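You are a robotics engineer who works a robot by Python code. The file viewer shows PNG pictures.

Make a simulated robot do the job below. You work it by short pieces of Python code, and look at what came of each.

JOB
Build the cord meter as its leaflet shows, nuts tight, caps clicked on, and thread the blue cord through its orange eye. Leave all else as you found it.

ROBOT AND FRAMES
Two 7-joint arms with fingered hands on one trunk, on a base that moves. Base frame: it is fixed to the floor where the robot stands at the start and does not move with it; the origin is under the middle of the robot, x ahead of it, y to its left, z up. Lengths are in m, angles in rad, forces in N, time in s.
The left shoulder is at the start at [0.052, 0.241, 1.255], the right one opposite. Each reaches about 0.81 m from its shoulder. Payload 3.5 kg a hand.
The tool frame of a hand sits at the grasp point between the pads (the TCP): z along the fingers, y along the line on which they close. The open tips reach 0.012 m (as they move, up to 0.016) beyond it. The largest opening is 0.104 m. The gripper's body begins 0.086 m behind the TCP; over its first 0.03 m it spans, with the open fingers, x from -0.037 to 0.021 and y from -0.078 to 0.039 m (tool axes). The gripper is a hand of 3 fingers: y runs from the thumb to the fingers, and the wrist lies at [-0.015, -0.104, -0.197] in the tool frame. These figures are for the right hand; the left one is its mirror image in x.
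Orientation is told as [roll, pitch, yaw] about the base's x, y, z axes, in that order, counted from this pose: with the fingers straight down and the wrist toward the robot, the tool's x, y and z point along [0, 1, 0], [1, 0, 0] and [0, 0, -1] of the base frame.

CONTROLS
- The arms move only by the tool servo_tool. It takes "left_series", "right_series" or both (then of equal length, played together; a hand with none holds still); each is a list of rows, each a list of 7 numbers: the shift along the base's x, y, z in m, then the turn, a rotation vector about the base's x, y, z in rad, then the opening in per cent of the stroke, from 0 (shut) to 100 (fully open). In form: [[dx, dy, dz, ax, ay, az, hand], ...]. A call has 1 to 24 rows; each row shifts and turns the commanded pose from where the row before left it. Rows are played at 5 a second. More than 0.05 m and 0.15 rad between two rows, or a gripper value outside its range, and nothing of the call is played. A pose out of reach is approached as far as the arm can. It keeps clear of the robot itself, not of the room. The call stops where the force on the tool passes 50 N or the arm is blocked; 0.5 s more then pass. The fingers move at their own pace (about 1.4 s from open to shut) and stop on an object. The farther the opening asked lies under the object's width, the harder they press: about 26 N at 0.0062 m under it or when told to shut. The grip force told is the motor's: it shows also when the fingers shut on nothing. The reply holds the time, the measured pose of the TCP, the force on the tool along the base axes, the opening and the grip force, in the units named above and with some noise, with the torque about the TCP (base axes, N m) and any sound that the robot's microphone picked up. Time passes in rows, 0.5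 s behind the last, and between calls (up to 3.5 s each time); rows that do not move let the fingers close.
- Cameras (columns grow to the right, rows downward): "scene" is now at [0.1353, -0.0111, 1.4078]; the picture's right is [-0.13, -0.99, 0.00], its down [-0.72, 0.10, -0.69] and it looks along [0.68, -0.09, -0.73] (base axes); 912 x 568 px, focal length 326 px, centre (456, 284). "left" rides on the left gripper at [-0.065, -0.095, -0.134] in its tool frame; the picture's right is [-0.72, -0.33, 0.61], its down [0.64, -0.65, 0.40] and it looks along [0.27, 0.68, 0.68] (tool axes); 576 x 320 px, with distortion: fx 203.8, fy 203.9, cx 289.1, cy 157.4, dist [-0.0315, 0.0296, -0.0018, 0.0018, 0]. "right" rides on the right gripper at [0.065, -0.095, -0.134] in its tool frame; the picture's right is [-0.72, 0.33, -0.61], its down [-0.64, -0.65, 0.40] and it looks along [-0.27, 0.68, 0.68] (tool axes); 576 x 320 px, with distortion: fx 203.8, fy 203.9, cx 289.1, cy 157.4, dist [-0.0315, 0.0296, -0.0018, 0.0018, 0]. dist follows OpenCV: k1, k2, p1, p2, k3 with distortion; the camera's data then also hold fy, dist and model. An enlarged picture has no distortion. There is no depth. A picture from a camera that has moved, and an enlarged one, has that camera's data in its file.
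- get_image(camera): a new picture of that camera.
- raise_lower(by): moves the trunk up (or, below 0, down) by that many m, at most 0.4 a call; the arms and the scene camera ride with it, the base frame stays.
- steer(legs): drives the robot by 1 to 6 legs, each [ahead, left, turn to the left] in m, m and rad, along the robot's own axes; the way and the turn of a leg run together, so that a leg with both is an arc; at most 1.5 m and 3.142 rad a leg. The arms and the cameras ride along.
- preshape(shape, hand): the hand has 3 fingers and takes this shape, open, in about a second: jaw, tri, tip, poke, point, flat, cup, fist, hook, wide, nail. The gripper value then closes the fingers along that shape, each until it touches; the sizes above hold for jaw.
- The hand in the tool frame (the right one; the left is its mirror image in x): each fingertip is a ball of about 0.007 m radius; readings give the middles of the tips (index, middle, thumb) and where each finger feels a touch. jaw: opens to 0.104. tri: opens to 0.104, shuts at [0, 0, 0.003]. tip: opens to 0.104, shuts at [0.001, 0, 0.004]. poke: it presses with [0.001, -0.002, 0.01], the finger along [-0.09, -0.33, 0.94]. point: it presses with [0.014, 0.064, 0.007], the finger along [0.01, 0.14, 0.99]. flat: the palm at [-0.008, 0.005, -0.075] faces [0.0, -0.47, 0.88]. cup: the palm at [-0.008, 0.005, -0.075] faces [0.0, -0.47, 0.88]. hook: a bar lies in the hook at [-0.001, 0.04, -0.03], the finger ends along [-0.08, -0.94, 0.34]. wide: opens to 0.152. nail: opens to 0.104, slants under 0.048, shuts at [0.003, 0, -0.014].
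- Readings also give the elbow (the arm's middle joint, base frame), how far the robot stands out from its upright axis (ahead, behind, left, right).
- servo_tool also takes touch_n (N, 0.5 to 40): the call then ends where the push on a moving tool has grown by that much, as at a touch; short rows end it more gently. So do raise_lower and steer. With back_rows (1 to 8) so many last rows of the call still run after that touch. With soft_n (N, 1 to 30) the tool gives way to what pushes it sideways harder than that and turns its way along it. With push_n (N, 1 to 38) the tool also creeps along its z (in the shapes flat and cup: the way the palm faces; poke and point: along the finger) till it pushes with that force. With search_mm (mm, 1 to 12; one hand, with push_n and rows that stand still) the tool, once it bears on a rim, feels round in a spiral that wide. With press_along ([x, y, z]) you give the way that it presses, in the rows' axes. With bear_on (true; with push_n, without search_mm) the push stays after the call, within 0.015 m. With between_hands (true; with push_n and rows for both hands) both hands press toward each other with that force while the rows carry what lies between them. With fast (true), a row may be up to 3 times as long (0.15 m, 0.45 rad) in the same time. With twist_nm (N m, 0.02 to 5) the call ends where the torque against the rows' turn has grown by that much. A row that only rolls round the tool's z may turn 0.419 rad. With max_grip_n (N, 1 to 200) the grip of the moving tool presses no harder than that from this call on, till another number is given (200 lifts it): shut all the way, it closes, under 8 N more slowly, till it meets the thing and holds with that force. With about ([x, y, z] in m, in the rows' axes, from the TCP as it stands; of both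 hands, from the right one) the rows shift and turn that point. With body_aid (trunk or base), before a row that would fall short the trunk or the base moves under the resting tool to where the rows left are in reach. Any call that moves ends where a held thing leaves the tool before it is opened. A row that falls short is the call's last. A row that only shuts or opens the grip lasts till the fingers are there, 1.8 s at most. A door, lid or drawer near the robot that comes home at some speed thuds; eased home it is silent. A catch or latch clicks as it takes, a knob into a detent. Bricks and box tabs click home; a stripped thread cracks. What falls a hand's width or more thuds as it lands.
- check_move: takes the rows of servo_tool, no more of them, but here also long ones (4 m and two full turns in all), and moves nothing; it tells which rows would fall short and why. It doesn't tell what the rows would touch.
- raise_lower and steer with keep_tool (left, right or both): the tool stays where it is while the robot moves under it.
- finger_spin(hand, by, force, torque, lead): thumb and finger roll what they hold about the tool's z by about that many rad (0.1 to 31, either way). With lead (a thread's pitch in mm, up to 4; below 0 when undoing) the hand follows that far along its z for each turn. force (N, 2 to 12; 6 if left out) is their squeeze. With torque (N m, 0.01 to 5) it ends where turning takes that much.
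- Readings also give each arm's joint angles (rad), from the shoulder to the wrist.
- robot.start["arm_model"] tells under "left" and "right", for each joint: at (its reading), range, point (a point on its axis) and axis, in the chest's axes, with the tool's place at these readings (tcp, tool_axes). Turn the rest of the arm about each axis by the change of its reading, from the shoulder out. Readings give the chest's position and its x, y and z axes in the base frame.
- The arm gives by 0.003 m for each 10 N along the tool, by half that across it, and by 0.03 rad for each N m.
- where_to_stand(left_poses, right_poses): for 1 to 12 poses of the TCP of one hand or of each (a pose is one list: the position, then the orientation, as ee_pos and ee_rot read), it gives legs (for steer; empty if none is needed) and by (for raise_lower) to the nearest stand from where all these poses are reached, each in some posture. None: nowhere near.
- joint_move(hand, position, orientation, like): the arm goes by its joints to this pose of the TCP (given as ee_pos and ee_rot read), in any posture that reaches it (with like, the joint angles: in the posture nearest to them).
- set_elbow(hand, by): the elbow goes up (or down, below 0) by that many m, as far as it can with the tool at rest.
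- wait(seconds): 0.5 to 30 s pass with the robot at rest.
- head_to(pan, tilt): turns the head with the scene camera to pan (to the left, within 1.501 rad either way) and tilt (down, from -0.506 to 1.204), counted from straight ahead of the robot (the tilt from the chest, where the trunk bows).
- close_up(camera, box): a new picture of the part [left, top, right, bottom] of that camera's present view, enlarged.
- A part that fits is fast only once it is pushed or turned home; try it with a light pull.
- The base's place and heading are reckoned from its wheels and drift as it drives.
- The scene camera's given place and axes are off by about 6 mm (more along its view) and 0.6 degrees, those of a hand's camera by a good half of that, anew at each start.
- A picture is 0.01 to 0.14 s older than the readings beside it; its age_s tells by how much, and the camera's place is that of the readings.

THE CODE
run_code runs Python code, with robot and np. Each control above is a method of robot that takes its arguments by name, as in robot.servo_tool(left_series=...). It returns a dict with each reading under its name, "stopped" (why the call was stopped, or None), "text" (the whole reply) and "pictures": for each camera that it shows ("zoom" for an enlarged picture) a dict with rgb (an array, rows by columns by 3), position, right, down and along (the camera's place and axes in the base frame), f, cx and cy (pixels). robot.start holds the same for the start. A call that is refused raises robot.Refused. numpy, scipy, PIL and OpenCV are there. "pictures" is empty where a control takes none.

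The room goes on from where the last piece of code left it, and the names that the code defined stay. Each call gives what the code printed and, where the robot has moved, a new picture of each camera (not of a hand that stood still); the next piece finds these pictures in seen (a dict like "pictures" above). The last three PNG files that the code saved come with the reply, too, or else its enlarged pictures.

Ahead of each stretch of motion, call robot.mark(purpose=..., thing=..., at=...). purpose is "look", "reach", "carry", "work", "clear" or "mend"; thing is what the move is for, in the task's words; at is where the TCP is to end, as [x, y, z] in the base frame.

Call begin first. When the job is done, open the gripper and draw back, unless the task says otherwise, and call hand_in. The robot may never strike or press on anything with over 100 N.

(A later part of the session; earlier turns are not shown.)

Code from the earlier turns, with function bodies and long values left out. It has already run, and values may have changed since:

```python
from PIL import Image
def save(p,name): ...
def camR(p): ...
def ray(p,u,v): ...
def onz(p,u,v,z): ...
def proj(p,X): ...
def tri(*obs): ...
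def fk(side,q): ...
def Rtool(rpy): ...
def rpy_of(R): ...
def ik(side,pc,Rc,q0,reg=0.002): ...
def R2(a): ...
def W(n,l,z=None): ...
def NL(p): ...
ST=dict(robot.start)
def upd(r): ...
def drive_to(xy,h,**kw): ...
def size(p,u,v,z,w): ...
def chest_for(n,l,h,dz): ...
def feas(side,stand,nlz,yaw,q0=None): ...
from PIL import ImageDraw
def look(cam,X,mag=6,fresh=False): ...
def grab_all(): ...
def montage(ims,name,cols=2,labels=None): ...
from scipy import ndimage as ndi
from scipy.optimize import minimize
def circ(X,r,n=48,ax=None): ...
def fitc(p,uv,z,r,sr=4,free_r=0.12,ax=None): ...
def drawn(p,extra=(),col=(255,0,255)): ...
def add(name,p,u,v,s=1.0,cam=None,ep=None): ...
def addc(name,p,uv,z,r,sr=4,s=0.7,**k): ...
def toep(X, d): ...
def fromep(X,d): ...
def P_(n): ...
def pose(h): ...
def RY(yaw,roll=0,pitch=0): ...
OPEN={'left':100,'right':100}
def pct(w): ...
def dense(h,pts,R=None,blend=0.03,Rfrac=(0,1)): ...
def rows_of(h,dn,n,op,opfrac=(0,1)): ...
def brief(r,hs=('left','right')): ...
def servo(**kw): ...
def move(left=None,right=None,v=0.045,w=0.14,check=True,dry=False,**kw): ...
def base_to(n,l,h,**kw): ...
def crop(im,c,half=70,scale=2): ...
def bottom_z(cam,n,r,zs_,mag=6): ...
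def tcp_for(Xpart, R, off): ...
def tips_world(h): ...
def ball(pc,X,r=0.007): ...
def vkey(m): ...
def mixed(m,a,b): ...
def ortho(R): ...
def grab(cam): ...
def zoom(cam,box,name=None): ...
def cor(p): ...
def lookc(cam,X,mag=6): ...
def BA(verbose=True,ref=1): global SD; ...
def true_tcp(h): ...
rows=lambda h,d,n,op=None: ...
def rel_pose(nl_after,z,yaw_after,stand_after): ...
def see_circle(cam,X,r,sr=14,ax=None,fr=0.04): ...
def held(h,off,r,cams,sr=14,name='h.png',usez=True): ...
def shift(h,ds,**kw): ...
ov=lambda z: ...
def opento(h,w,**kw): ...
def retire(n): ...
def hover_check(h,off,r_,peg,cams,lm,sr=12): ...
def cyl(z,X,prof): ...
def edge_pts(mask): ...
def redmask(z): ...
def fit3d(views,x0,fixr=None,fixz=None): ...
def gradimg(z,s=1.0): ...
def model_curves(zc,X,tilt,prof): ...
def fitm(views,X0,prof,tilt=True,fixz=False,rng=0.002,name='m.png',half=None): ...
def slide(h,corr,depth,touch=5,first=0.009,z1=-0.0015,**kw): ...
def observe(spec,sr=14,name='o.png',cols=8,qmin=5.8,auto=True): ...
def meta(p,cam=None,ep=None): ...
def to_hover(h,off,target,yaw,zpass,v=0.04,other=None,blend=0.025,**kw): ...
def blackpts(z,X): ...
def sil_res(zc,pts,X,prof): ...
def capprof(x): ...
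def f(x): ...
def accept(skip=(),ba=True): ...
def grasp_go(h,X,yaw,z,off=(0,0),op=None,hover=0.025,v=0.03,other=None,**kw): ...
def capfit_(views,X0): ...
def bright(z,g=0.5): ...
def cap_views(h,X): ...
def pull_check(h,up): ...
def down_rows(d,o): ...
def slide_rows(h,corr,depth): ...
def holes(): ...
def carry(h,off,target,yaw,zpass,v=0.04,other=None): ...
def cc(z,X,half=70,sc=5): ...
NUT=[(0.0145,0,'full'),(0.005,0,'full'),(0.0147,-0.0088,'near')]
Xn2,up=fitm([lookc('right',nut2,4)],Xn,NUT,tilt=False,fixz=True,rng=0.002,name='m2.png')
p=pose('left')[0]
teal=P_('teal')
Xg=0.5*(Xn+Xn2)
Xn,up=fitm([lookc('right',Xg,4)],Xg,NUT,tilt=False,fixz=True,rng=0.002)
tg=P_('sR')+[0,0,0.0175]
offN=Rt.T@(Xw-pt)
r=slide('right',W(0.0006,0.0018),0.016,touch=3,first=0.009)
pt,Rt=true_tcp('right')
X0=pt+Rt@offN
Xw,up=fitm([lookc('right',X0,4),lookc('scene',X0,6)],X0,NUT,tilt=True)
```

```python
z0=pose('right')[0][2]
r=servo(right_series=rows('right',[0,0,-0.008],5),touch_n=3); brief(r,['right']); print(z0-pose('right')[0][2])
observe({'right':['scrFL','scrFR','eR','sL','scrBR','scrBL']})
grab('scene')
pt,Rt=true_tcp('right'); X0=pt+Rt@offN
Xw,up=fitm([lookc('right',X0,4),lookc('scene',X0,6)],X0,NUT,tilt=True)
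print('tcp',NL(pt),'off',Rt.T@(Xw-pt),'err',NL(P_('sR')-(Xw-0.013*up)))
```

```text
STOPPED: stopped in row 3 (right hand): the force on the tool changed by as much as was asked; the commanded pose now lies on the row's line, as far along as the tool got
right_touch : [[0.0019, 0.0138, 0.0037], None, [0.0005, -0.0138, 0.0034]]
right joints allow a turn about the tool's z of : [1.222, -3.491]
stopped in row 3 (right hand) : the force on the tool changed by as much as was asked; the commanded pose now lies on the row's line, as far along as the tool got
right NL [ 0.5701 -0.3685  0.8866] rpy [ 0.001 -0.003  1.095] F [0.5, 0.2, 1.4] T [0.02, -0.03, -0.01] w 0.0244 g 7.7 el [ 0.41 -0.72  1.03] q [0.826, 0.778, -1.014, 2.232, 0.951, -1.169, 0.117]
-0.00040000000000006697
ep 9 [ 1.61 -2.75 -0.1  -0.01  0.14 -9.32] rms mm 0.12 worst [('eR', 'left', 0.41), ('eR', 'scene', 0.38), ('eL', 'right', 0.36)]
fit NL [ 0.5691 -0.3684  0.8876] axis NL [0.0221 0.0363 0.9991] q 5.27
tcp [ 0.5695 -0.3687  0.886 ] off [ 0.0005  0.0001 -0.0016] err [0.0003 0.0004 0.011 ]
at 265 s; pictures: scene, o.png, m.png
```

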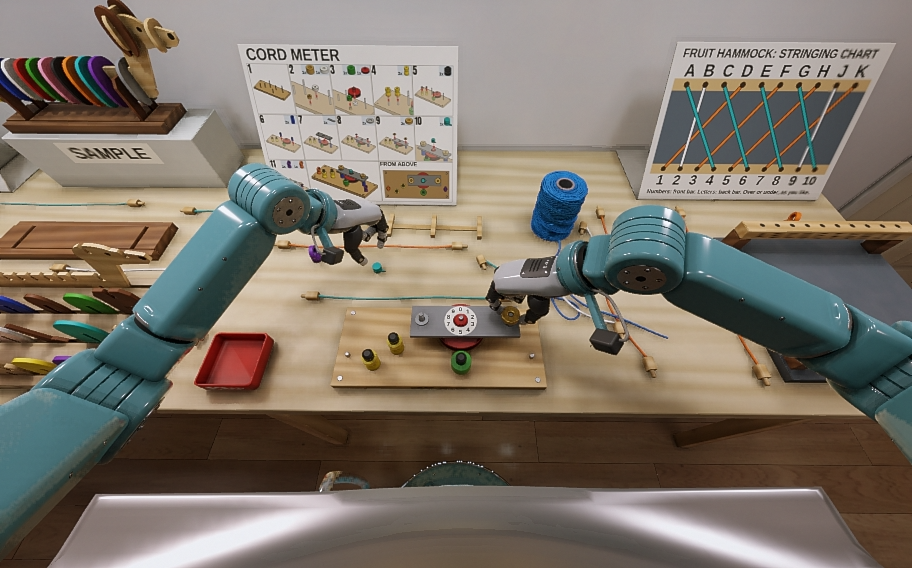

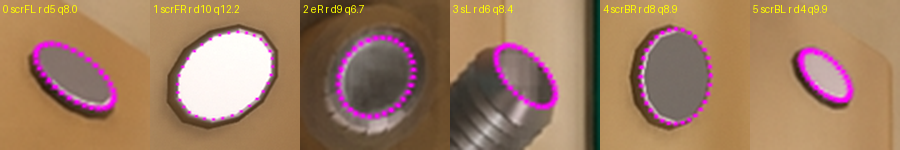

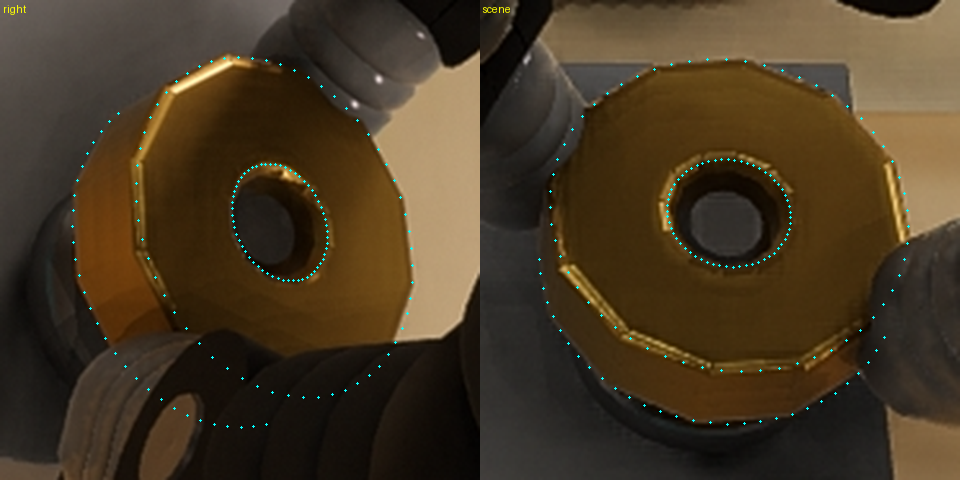

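```python
robot.mark(purpose='work',thing='brass nut on the right stud: screw tight',at=list(map(float,P_('sR')+[0,0,-0.005])))
r=upd(robot.finger_spin(hand='right',by=6.28,force=6,torque=0.15,lead=2)); print(r['text'][:1500]); brief(r,['right'])
def nutfit(h,stud,zg):
    observe({h:['scrFL','scrFR','eR','sL','sR','scrBR','scrBL'] if False else [n for n in ['scrFL','scrFR','eR','scrBR','scrBL','sL'] if n!=stud]})
    grab('scene'); pt,Rt=true_tcp(h); X0=P_(stud).copy(); X0[2]=zg
    Xw,up=fitm([lookc(h,X0,4),lookc('scene',X0,6)],X0,NUT,tilt=True,rng=0.0008)
    print('tcp',NL(pt),'nut top',NL(Xw),'off',Rt.T@(Xw-pt)); return Xw
Xw=nutfit('right','sR',0.885)
```

```text
time: 287.5
left_ee_pos: [0.729, 0.0198, 0.8601]
left_ee_rot: [0.004, 0.005, -0.399]
left_force: [-0.8, 0.3, -0.2]
left_torque: [0.02, -0.01, 0.0]
left_width: 0.0282
left_grip_force: 0.0
left_shape: tip
left_fingertips: [[-0.0004, 0.0219, 0.0036], [0.0091, -0.0043, -0.047], [0.0003, -0.024, 0.0026]]
left_joint angles: [0.675, 0.517, -0.588, 1.796, 0.702, -1.293, 0.07]
left_elbow: [0.3918, 0.1793, 0.9783]
right_ee_pos: [0.6316, -0.2444, 0.884]
right_ee_rot: [0.003, -0.003, 1.302]
right_force: [-0.1, 0.0, -1.1]
right_torque: [-0.02, -0.01, 0.01]
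right_width: 0.0301
right_grip_force: 0.0
right_shape: tip
right_fingertips: [[0.0059, 0.022, 0.0039], [-0.0072, -0.0024, -0.0509], [-0.0045, -0.0234, 0.0025]]
right_joint angles: [0.822, 0.778, -1.016, 2.232, 0.948, -1.168, 0.115]
right_elbow: [0.5471, -0.6178, 1.0278]
trunk travel left (down, up): [-0.295, 0.46]
robot x, y, heading: [0.2438, -0.232, 0.196]
stands out: [0.574, 0.24, 0.451, 0.507]
chest position: [0.2897, -0.2245, 1.2012]
chest axes: [[0.9719, 0.1948, -0.1318], [-0.1965, 0.9805, 0.0], [0.1292, 0.0259, 0.9913]]
head pan, tilt: [0.0, 0.998]
fingers rolled: 6.301
strokes: 11
fingers rolled : 6.301
strokes : 11
right NL [ 0.5686 -0.3679  0.884 ] rpy [ 0.003 -0.003  1.097] F [-0.1, 0.0, -1.1] T [-0.02, -0.01, 0.01] w 0.0301 g 0.0 el [ 0.41 -0.72  1.03] q [0.822, 0.778, -1.016, 2.232, 0.948, -1.168, 0.115]
ep 9 [ 1.58 -2.75 -0.09 -0.01  0.15 -9.3 ] rms mm 0.12 worst [('eR', 'left', 0.41), ('eR', 'scene', 0.38), ('eL', 'right', 0.36)]
fit NL [ 0.569  -0.3685  0.8857] axis NL [0.0148 0.0001 0.9999] q 5.74
tcp [ 0.5689 -0.3685  0.8841] nut top [ 0.569  -0.3685  0.8857] off [-0.0001  0.0001 -0.0016]
at 287 s; pictures: scene, right, o.png, m.png
```

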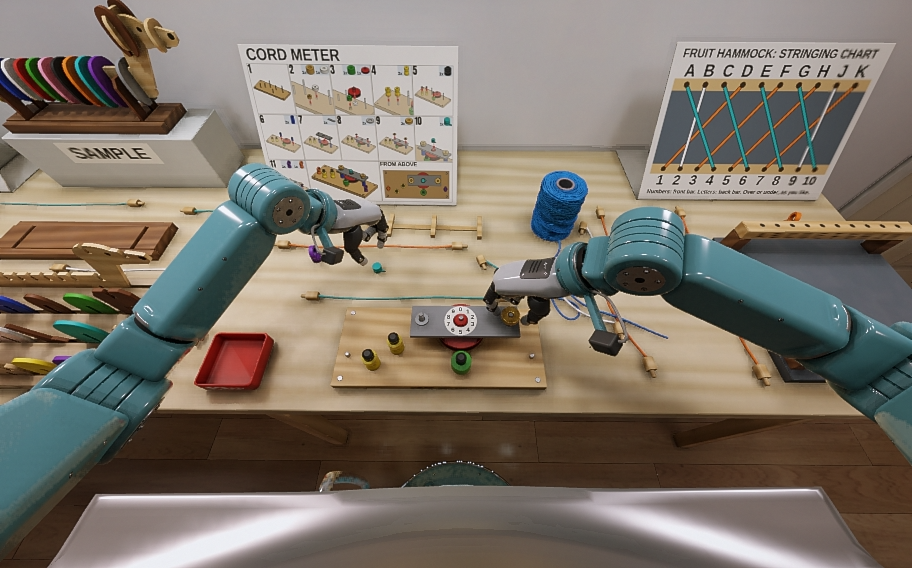

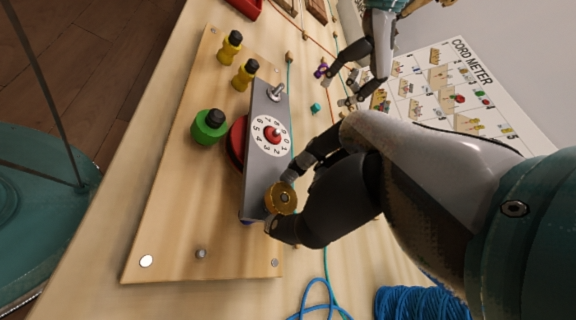

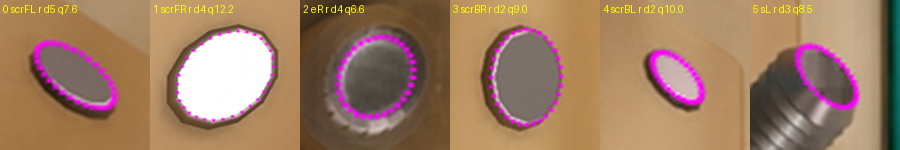

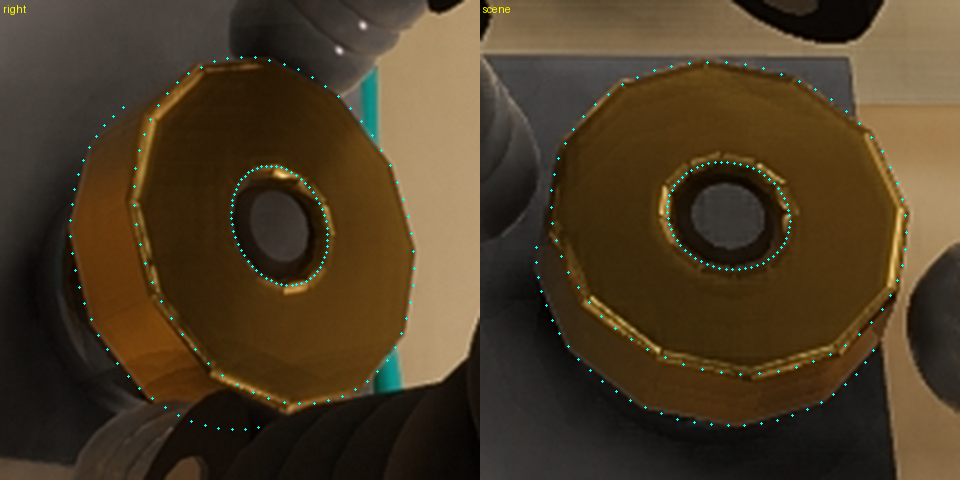

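```python
r=upd(robot.finger_spin(hand='right',by=17,force=8,torque=0.15,lead=2)); brief(r,['right']); print(r['time'])
Xw=nutfit('right','sR',pose('right')[0][2]+0.0016)
```

```text
STOPPED: the twist at the wrist rose to the torque asked for
left_mean force : [-0.01, 0.11, -0.08]
right_mean force : [-0.07, 0.39, 0.18]
fingers rolled : 14.399
strokes : 21
right NL [ 0.5666 -0.3671  0.8796] rpy [ 0.007 -0.006  1.146] F [-0.7, 0.0, -0.1] T [0.02, -0.03, 0.0] w 0.0367 g 0.0 el [ 0.41 -0.72  1.03] q [0.827, 0.782, -1.026, 2.21, 0.991, -1.141, 0.047]
345.4
ep 9 [ 1.56 -2.75 -0.09 -0.02  0.16 -9.28] rms mm 0.12 worst [('eR', 'left', 0.4), ('eR', 'scene', 0.37), ('eL', 'right', 0.36)]
fit NL [ 0.5689 -0.3684  0.8827] axis NL [0.0156 0.0228 0.9996] q 5.18
tcp [ 0.5671 -0.3677  0.8799] nut top [ 0.5689 -0.3684  0.8827] off [-0.0019  0.0001 -0.0027]
at 345 s; pictures: scene, right, o.png, m.png
```

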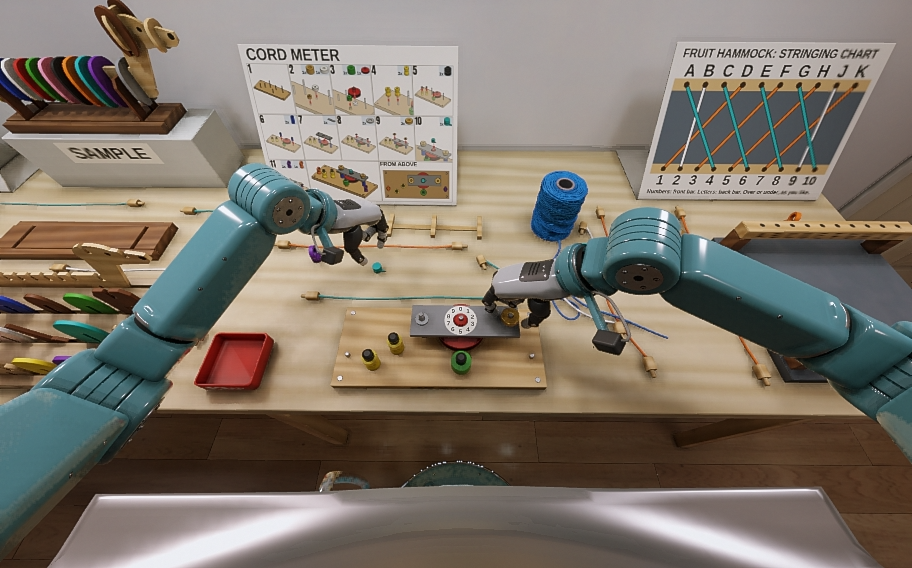

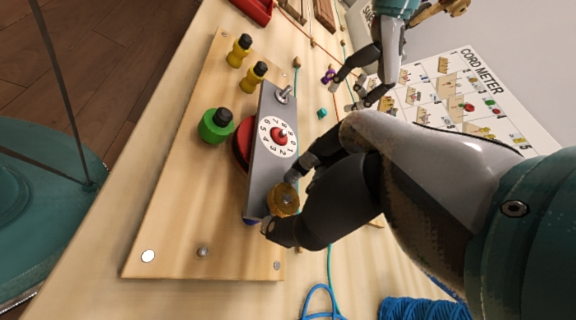

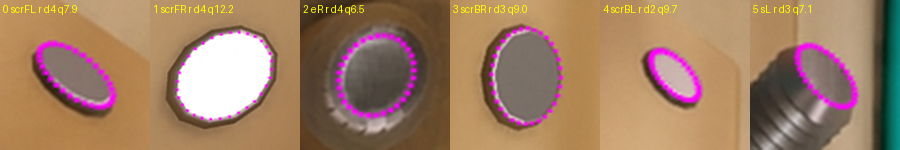

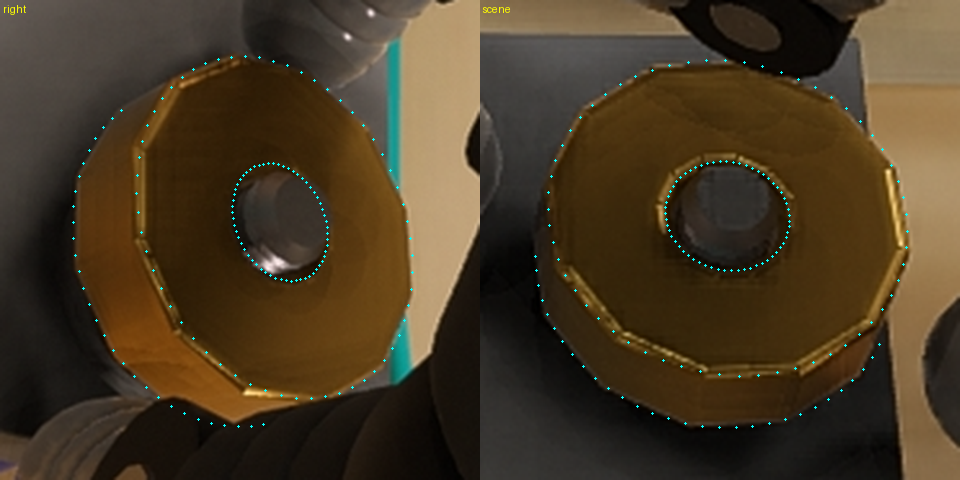

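```python
def nutang(X,cams=('scene',),name='ang.png'):
    out=[];tiles=[]
    for cam in cams:
        z=lookc(cam,X,6 if cam=='scene' else 4); zc=cor(z); g=np.asarray(z['rgb']).astype(float).mean(2); g=ndi.gaussian_filter(g,0.7)
        def poly(ph,r,dx,dy):
            a=ph+np.arange(13)*np.pi/6; Vx=np.array([X+W(r*np.cos(t)+dx,r*np.sin(t)+dy,0) for t in a])
            return proj(zc,np.vstack([Vx[i]+(Vx[i+1]-Vx[i])*s for i in range(12) for s in np.linspace(0,1,8,endpoint=False)]))
        def sc(x):
            A=poly(x[0],x[1]*1e-3+0.00025,x[2]*1e-3,x[3]*1e-3);B=poly(x[0],x[1]*1e-3-0.00025,x[2]*1e-3,x[3]*1e-3)
            d=ndi.map_coordinates(g,[A[:,1],A[:,0]],order=1)-ndi.map_coordinates(g,[B[:,1],B[:,0]],order=1)
            return -np.mean(np.sqrt(np.abs(d)+1))
        res=[]
        for ph in np.arange(0,np.pi/6,0.066):
            for r0 in(14.4,14.9):
                x=np.array([ph,r0,0,0]); o=minimize(sc,x,method='Nelder-Mead',options=dict(initial_simplex=np.vstack([x,x+np.diag([.04,.2,.3,.3])]),maxfev=150)); res.append((o.fun,tuple(o.x)))
        q,x=min(res); out.append(np.degrees(x[0])%30); print(cam,'vertex angle',round(out[-1],1),'r',round(x[1],2),'q',round(-q,2))
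        P=poly(x[0],x[1]*1e-3,x[2]*1e-3,x[3]*1e-3)[::8]; c=P.mean(0); hf=int(0.7*(P.max(0)-P.min(0)).max()); x0,y0=int(c[0])-hf,int(c[1])-hf; k=480/(2*hf)
        im=Image.fromarray(np.asarray(z['rgb']).astype(np.uint8)).crop((x0,y0,x0+2*hf,y0+2*hf)).resize((480,480),Image.LANCZOS); dr=ImageDraw.Draw(im)
        for u,v in P: uu,vv=(u-x0+.5)*k,(v-y0+.5)*k; dr.ellipse((uu-2,vv-2,uu+2,vv+2),fill=(0,255,255))
        tiles.append(im)
    montage(tiles,name,2); return out
XR=Xw.copy()
a0=nutang(XR,('scene','right'))
print(ST['right_fingertips'],OPEN)
```

```text
scene vertex angle 18.2 r 14.05 q 4.85
right vertex angle 16.3 r 14.24 q 4.93
[[0.0, 0.0254, 0.0039], [-0.0075, -0.0045, -0.0483], [-0.0005, -0.0252, 0.0037]] {'left': 29.807692307692307, 'right': 0.0}
at 345 s; pictures: ang.png
```

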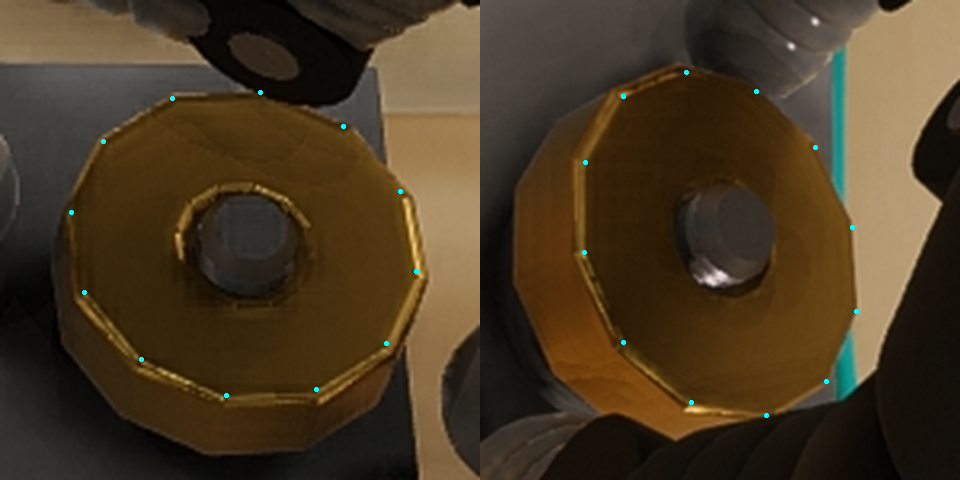

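```python
OPEN['right']=pct(0.037)
pt,_=true_tcp('right'); d=XR-pt; d[2]=XR[2]-0.0006-pt[2]; print(NL(d))
r=servo(right_series=[[d[0],d[1],d[2],0,0,0,pct(0.034)],[0,0,0,0,0,0,0]],max_grip_n=22); brief(r,['right'])
r=servo(right_series=[[0,0,0,0,0,-0.04,0]]*12,twist_nm=0.3); brief(r,['right'])
grab_all(); a1=nutang(XR,('scene','right'))
```

```text
[ 0.0018 -0.0007  0.0021]
right_touch : [[0.0087, 0.0073, 0.0013], None, [-0.0022, -0.0118, 0.002]]
right joints allow a turn about the tool's z of : [1.222, -3.491]
right NL [ 0.564  -0.368   0.8798] rpy [ 0.013 -0.003  1.148] F [-11.2, -3.9, 0.3] T [0.0, 0.05, 0.01] w 0.0243 g 21.8 el [ 0.41 -0.72  1.03] q [0.827, 0.785, -1.026, 2.213, 1.0, -1.143, 0.047]
right joints allow a turn about the tool's z of : [0.873, -4.014]
right NL [ 0.5578 -0.3588  0.8823] rpy [ 0.035 -0.007  0.69 ] F [-21.2, 17.5, -0.5] T [0.09, 0.2, 0.18] w 0.0008 g 22.2 el [ 0.4  -0.69  1.  ] q [0.702, 0.695, -1.002, 2.351, 0.571, -1.36, 0.607]
scene vertex angle 19.0 r 13.93 q 2.06
right vertex angle 17.1 r 15.28 q 2.78
at 350 s; pictures: scene, right, ang.png
```

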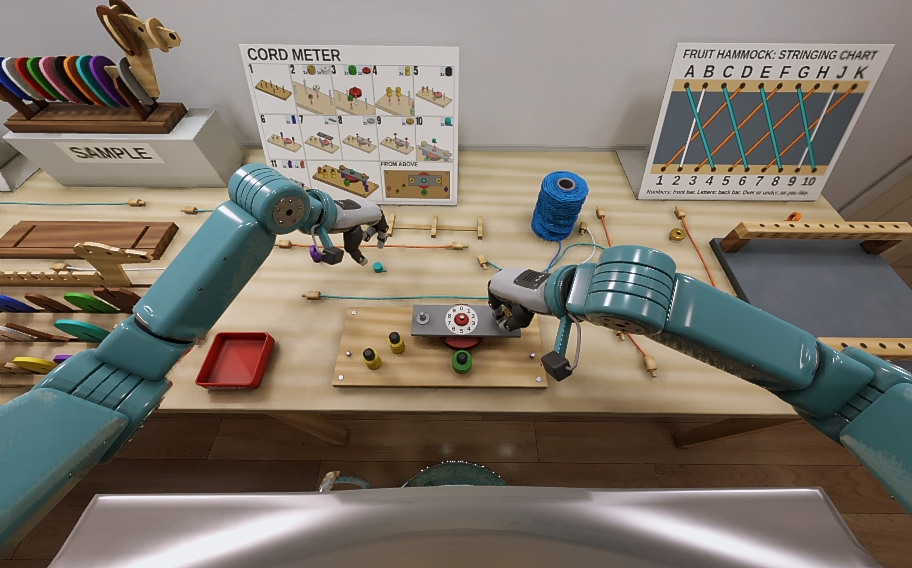

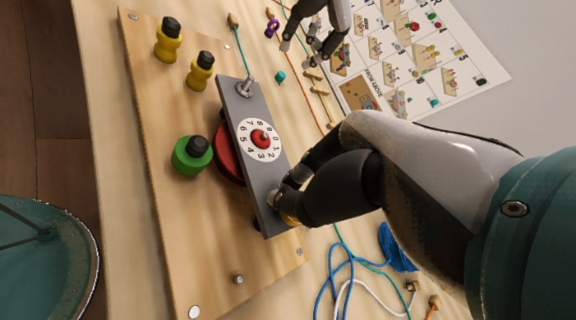

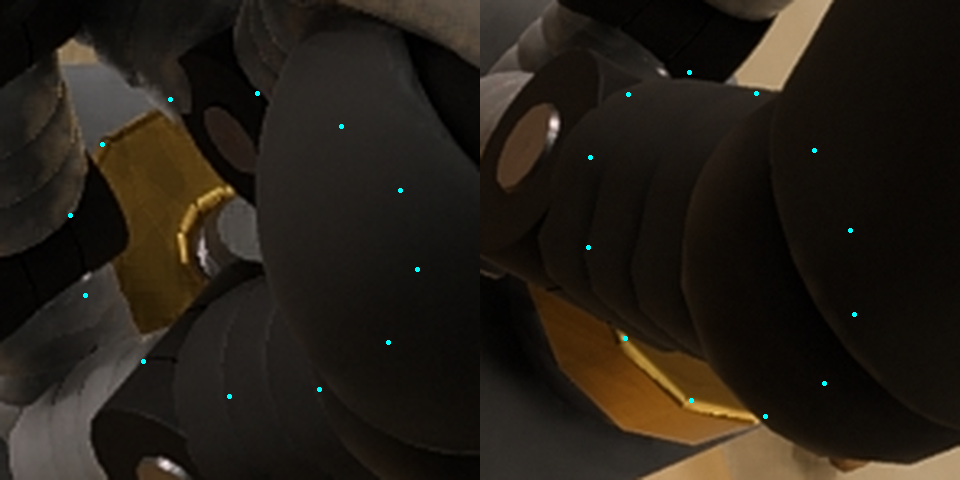

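```python
robot.mark(purpose='mend',thing='brass nut on the right stud',at=list(map(float,XR)))
d=W(-0.0115,0.010,0)
r=servo(right_series=[[d[0]/2,d[1]/2,0,0,0,0,0],[d[0]/2,d[1]/2,0,0,0,0,pct(0.02)],[0,0,0,0,0,0,pct(0.04)]]); brief(r,['right']); print(r['right_fingertips'])
observe({'right':['scrFL','scrFR','eR','scrBR','scrBL','sL'],'scene':['sL','scrFL','scrFR','eL','eR','scrBL']})
a1=nutang(XR,('scene','right'))
Xw=nutfit('right','sR',XR[2])
```

```text
right joints allow a turn about the tool's z of : [0.698, -4.014]
right NL [ 0.5575 -0.3591  0.8816] rpy [ 0.009 -0.008  0.666] F [-0.8, 0.3, 0.5] T [0.02, -0.02, -0.01] w 0.0416 g 0.1 el [ 0.4  -0.69  0.99] q [0.698, 0.675, -1.012, 2.37, 0.518, -1.405, 0.632]
[[0.0005, 0.0281, 0.0045], [-0.0091, -0.0042, -0.0468], [0.0002, -0.028, 0.0026]]
ep 9 [ 1.54 -2.77 -0.09 -0.01  0.16 -9.27] rms mm 0.12 worst [('eR', 'scene', 0.45), ('eR', 'left', 0.4), ('eL', 'right', 0.36)]
scene vertex angle 17.7 r 14.33 q 3.38
right vertex angle 18.0 r 14.51 q 4.1
ep 9 [ 1.53 -2.77 -0.09 -0.01  0.17 -9.27] rms mm 0.12 worst [('eR', 'scene', 0.44), ('eR', 'left', 0.38), ('eL', 'right', 0.36)]
fit NL [ 0.5692 -0.3685  0.8822] axis NL [-0.001   0.0191  0.9998] q 4.67
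tcp [ 0.5578 -0.3585  0.882 ] nut top [ 0.5692 -0.3685  0.8822] off [-0.0149  0.0028 -0.0003]
at 352 s; pictures: scene, right, ang.png, o.png, m.png
```

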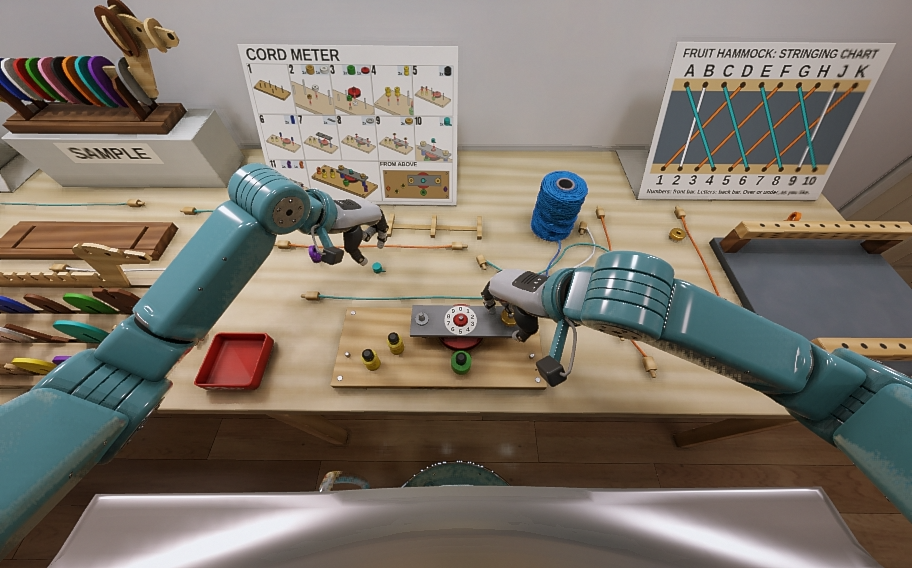

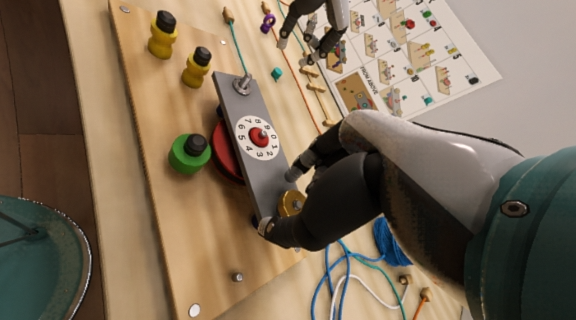

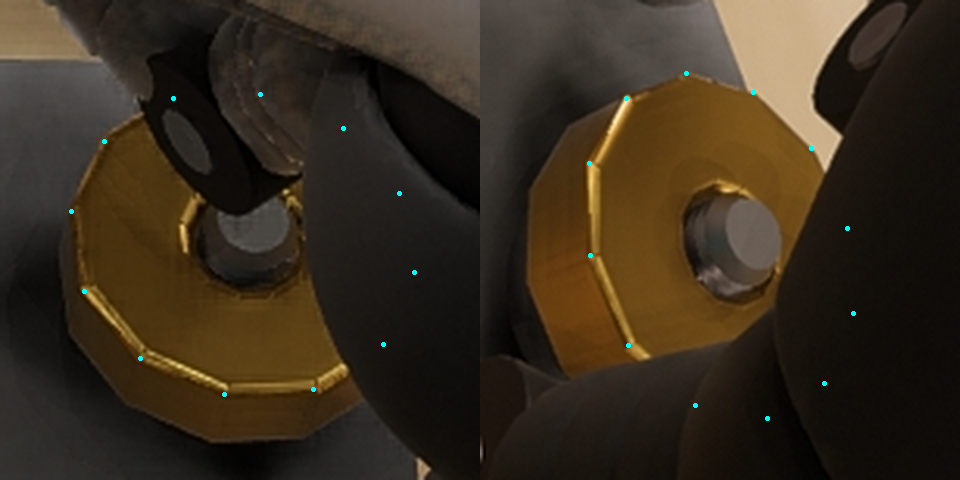

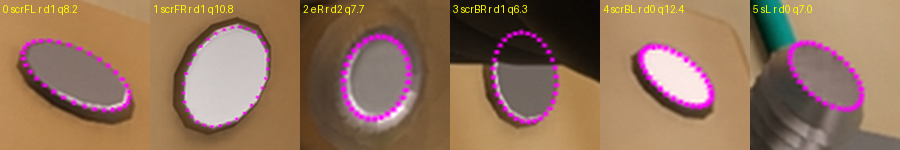

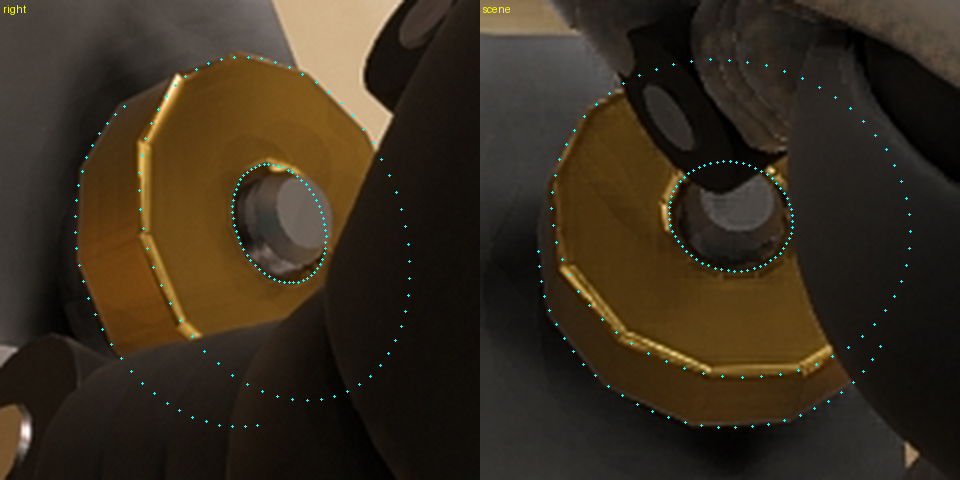

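```python
XR=np.r_[P_('sR')[:2],0.8824]
pt,_=true_tcp('right'); d=XR+[0,0,0.014]-pt
r=shift('right',[d*[0.3,0.3,0.8],d],R=RY(1.1),blend=0.006,v=0.02)
r=upd(robot.preshape(shape='tri',hand='right')); OPEN['right']=100; brief(r,['right']); print(r['right_fingertips'])
r=servo(right_series=[[0,0,0,0,0,0,pct(0.044)]]); print(r['right_fingertips'],r['right_width'])
observe({'right':['scrFL','scrFR','eR','scrBR','scrBL','sL']}); grab('scene')
pt,Rt=true_tcp('right'); print(NL(XR-pt),Rt.T@(XR-pt))
montage([lookc('right',XR,3),lookc('scene',XR,6)],'a.png',2)
```

```text
right joints allow a turn about the tool's z of : [1.222, -3.491]
right NL [ 0.5697 -0.3705  0.897 ] rpy [-0.006  0.     1.1  ] F [-0.4, 0.6, -0.3] T [-0.02, -0.04, 0.01] w 0.0417 g 0.1 el [ 0.42 -0.72  1.03] q [0.843, 0.775, -0.995, 2.25, 0.97, -1.203, 0.122]
right NL [ 0.5696 -0.3705  0.8969] rpy [-0.003  0.     1.096] F [-0.4, 0.2, 0.4] T [-0.01, -0.04, 0.01] w 0.0963 g 0.1 el [ 0.42 -0.72  1.03] q [0.841, 0.773, -0.995, 2.25, 0.969, -1.204, 0.126]
[[0.0079, 0.0555, 0.0042], [-0.0093, 0.0553, 0.0049], [0.0009, -0.0592, 0.0025]]
[[0.0085, 0.0292, 0.0037], [-0.0091, 0.0292, 0.004], [0.0001, -0.0288, 0.0031]] 0.0428
ep 9 [ 1.54 -2.81 -0.08 -0.01  0.17 -9.29] rms mm 0.12 worst [('eR', 'scene', 0.43), ('eR', 'left', 0.38), ('eL', 'right', 0.36)]
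[-0.0001  0.0006 -0.0142] [0.0004 0.0004 0.0142]
at 356 s; pictures: scene, right, o.png, a.png
```

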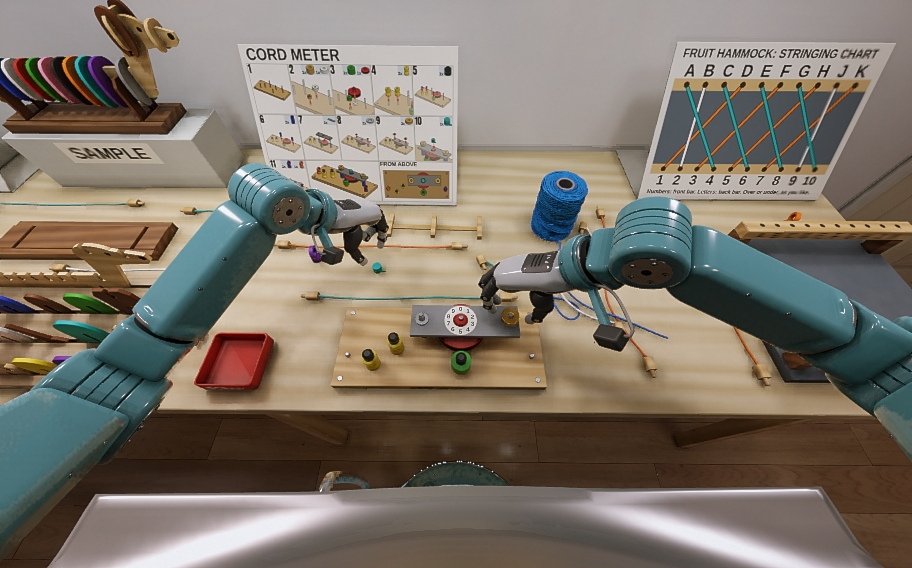

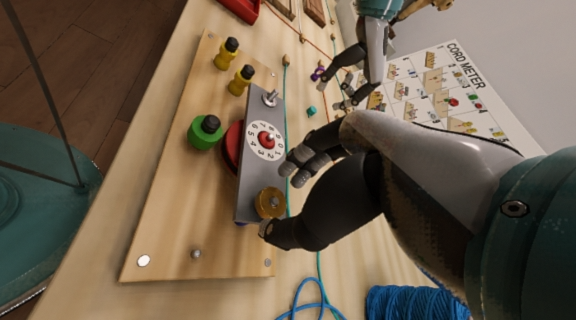

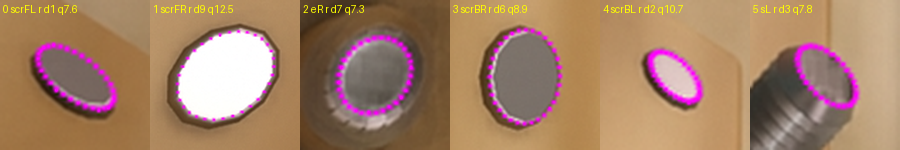

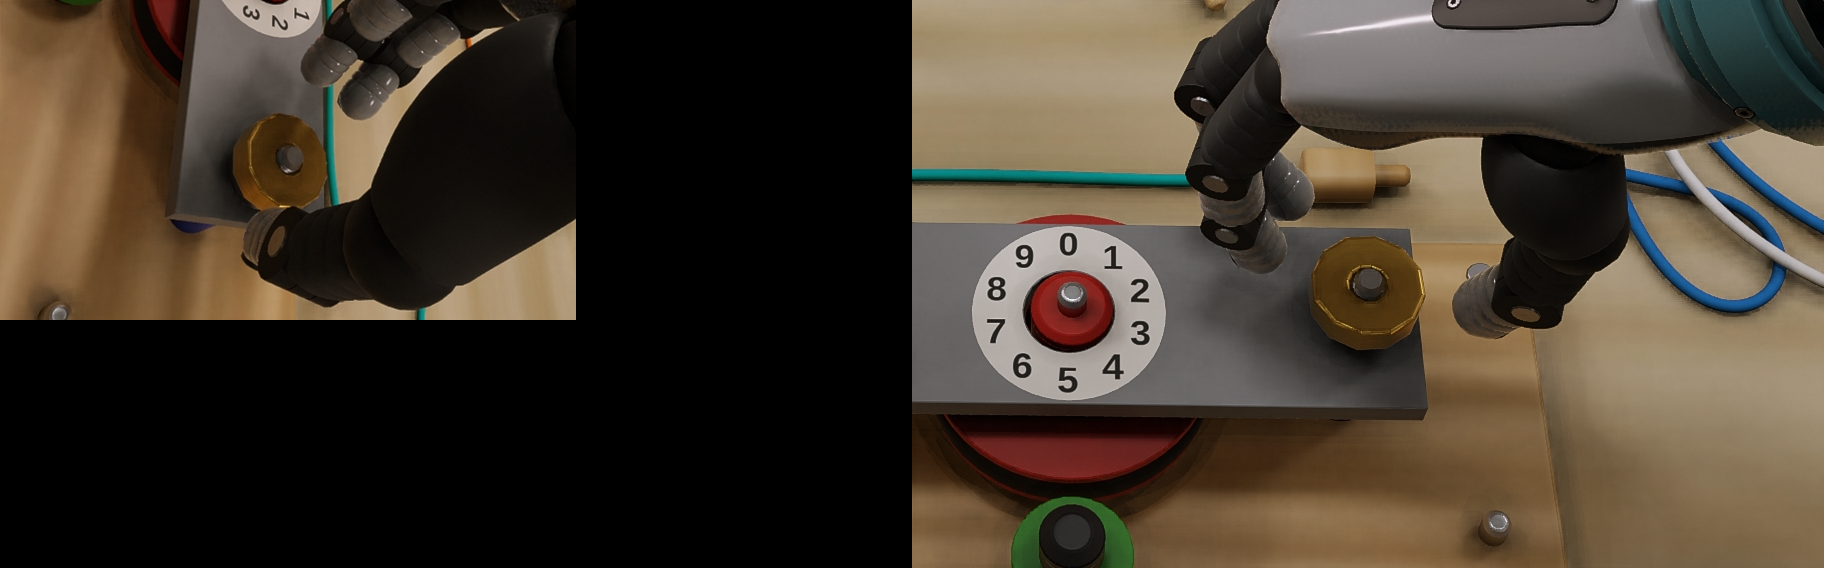

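```python
robot.mark(purpose='work',thing='brass nut on the right stud: tighten',at=list(map(float,XR)))
d=tcp_for(XR,Rt,(0,0.001))-pt; d[2]=0.8818-pt[2]
r=servo(right_series=down_rows(d,OPEN['right'])+[[0,0,0,0,0,0,0]],max_grip_n=18); brief(r,['right']); print(r['right_fingertips'])
grab('right');grab('scene')
montage([lookc('right',XR,3),lookc('scene',XR,6)],'a.png',2)
```

```text
right_touch : [[0.0066, 0.012, 0.0042], [-0.0069, 0.0131, 0.0031], [0.0, -0.015, 0.0015]]
right joints allow a turn about the tool's z of : [1.222, -3.491]
right NL [ 0.5674 -0.3697  0.8805] rpy [-0.003 -0.001  1.096] F [1.0, 1.8, -0.4] T [0.02, 0.05, -0.02] w 0.0235 g 14.1 el [ 0.41 -0.72  1.03] q [0.81, 0.773, -1.011, 2.231, 0.935, -1.171, 0.11]
[[0.0085, 0.0171, 0.0038], [-0.0086, 0.0173, 0.0042], [-0.0003, -0.0194, 0.0019]]
at 358 s; pictures: scene, right, a.png
```

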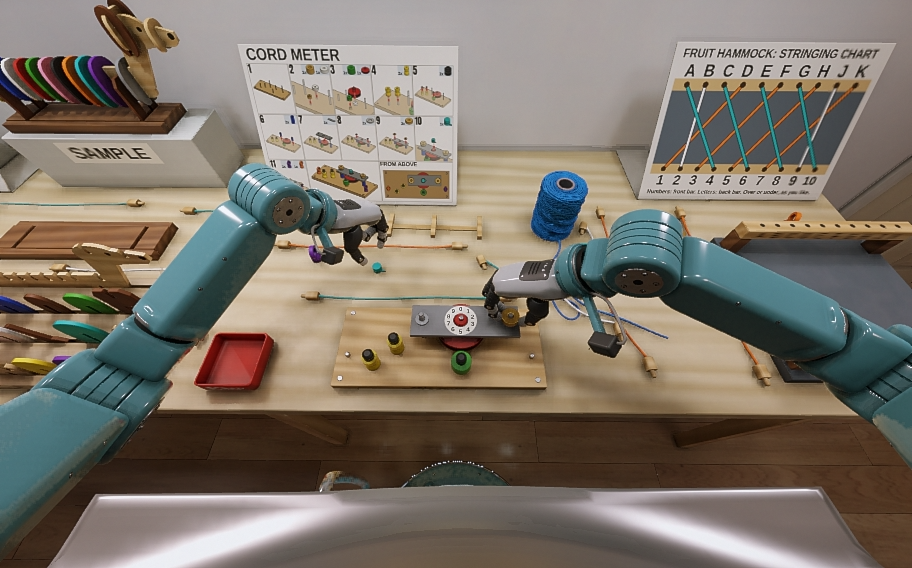

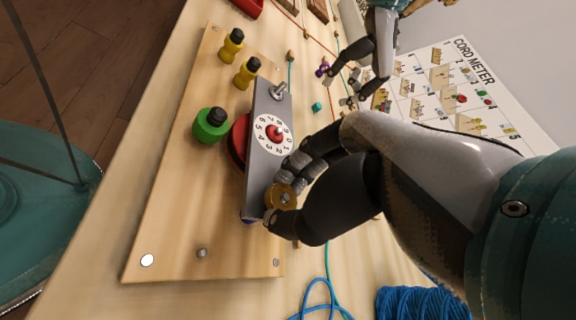

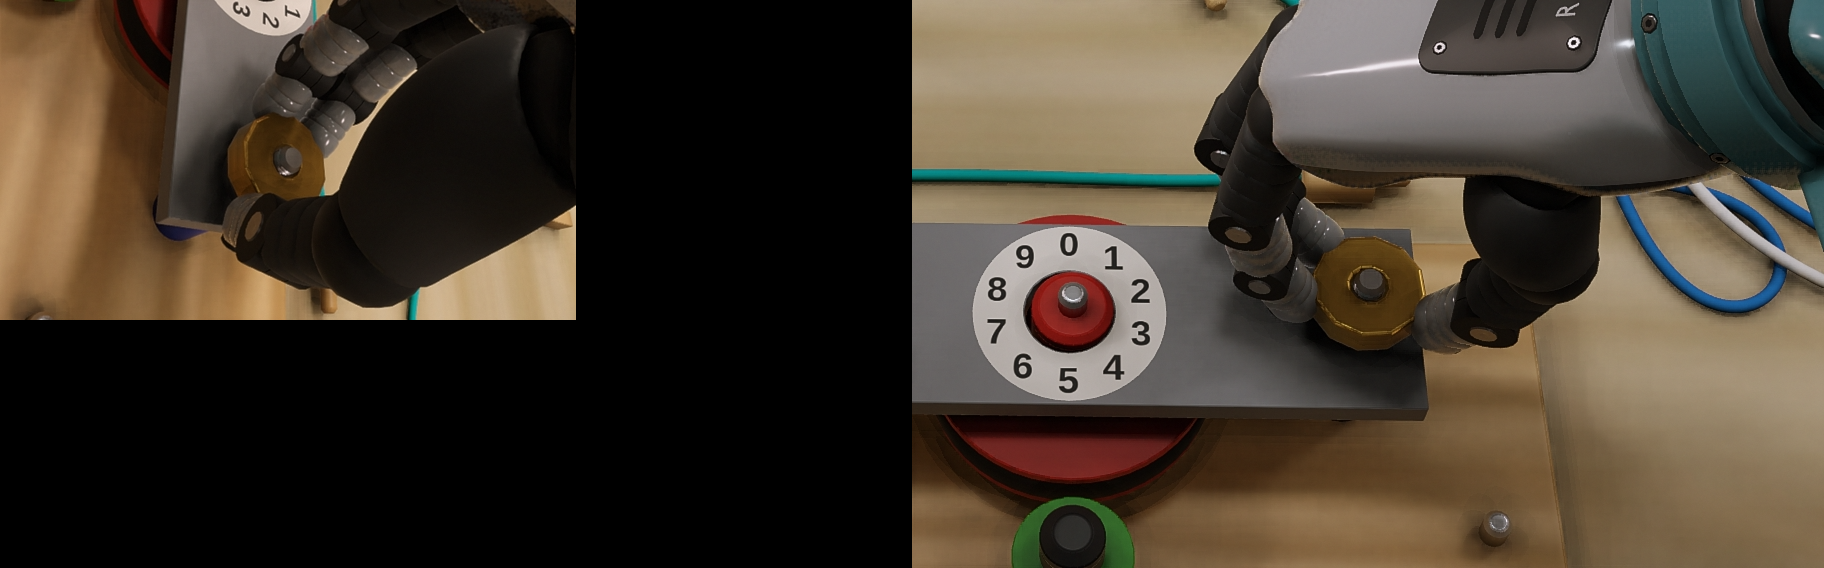

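```python
a0=nutang(XR,('scene','right'))
r=servo(right_series=[[0,0,0,0,0,-0.04,0]]*9,twist_nm=0.3,max_grip_n=24); brief(r,['right']); print(r['right_fingertips'])
observe({'right':['scrFL','scrFR','eR','scrBL','sL']}); grab('scene'); a1=nutang(XR,('scene','right'))
```

```text
scene vertex angle 18.2 r 14.09 q 4.16
right vertex angle 16.5 r 14.18 q 3.84
right_touch : [[0.0069, 0.0109, 0.0029], [-0.0066, 0.0138, 0.0039], [-0.0031, -0.0131, 0.0023]]
right joints allow a turn about the tool's z of : [0.873, -3.84]
right NL [ 0.5664 -0.3678  0.8802] rpy [ 0.003 -0.003  0.751] F [-1.8, 3.8, -0.3] T [0.07, -0.07, 0.21] w 0.0185 g 24.2 el [ 0.4 -0.7  1. ] q [0.719, 0.717, -0.988, 2.332, 0.62, -1.33, 0.518]
[[0.0096, 0.0142, 0.0045], [-0.0089, 0.0174, 0.0039], [-0.002, -0.0179, 0.0026]]
ep 9 [ 1.55 -2.77 -0.08  0.01  0.18 -9.54] rms mm 0.12 worst [('eR', 'scene', 0.43), ('eR', 'left', 0.37), ('eL', 'right', 0.37)]
scene vertex angle 17.7 r 14.66 q 3.79
right vertex angle 15.1 r 14.27 q 3.97
at 360 s; pictures: scene, right, o.png, ang.png
```

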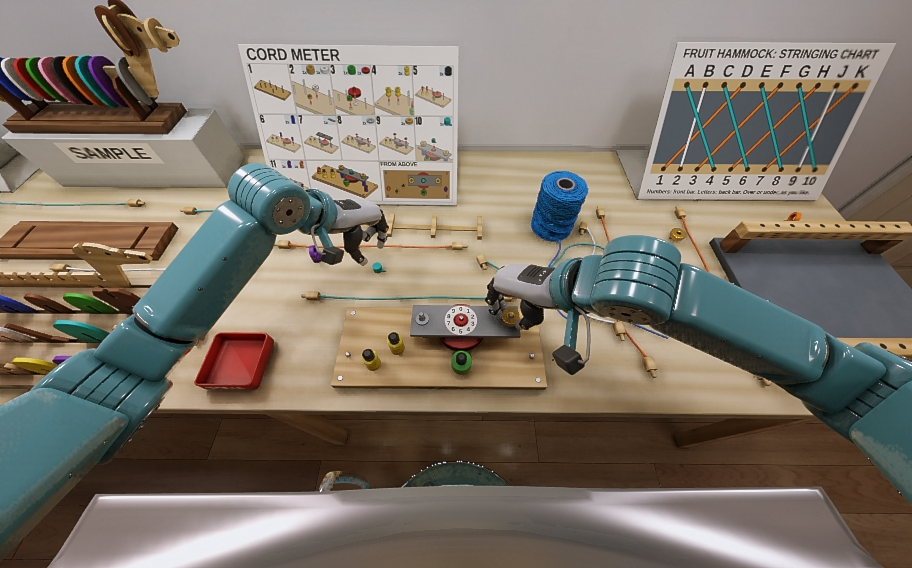

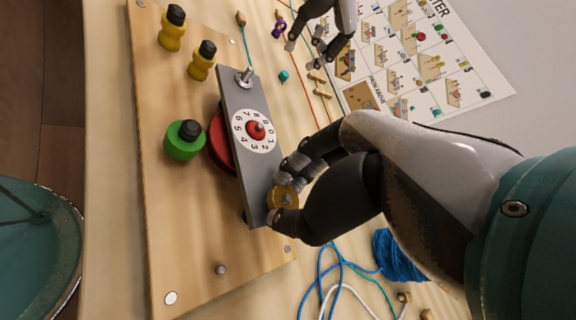

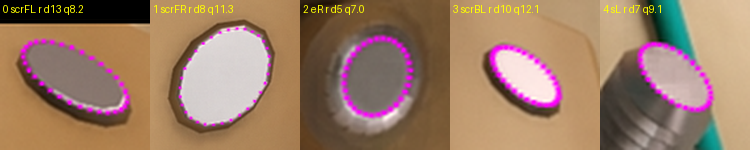

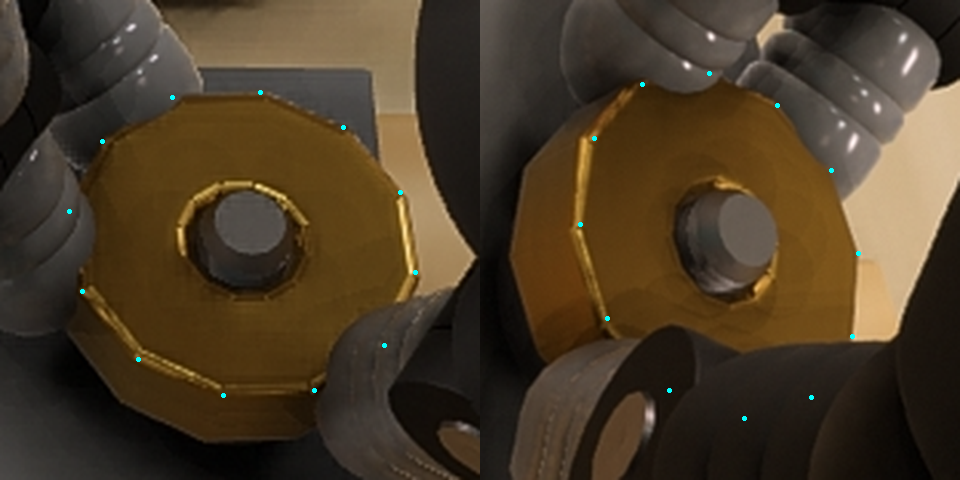

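```python
r=servo(right_series=[[0,0,0,0,0,-0.04,0]]*6+[[0,0,0,0,0,0,0]]*2,twist_nm=0.15); brief(r,['right']); print(r['right_fingertips'])
observe({'right':['scrFR','eR','scrBL','sL']}); grab('scene'); a2=nutang(XR,('scene','right'))
```

```text
left_mean force : [-0.25, -0.37, -0.17]
right_mean force : [-1.93, 6.73, -0.17]
right_touch : [[0.0069, 0.0094, 0.0031], [-0.0091, 0.0137, 0.0039], [-0.0004, -0.0126, 0.0018]]
right joints allow a turn about the tool's z of : [0.524, -4.189]
right NL [ 0.5661 -0.3655  0.8805] rpy [ 0.007 -0.001  0.515] F [-2.7, 6.6, 0.6] T [0.04, -0.07, 0.38] w 0.0188 g 24.1 el [ 0.4  -0.68  0.99] q [0.688, 0.649, -1.007, 2.367, 0.435, -1.489, 0.754]
[[0.0092, 0.0129, 0.0041], [-0.0094, 0.0192, 0.0042], [-0.0005, -0.0184, 0.0016]]
ep 9 [ 1.51 -2.77 -0.08  0.    0.18 -9.58] rms mm 0.12 worst [('eR', 'scene', 0.42), ('eL', 'right', 0.36), ('eR', 'left', 0.36)]
scene vertex angle 11.0 r 14.49 q 3.33
right vertex angle 8.3 r 14.26 q 4.03
at 363 s; pictures: scene, right, o.png, ang.png
```

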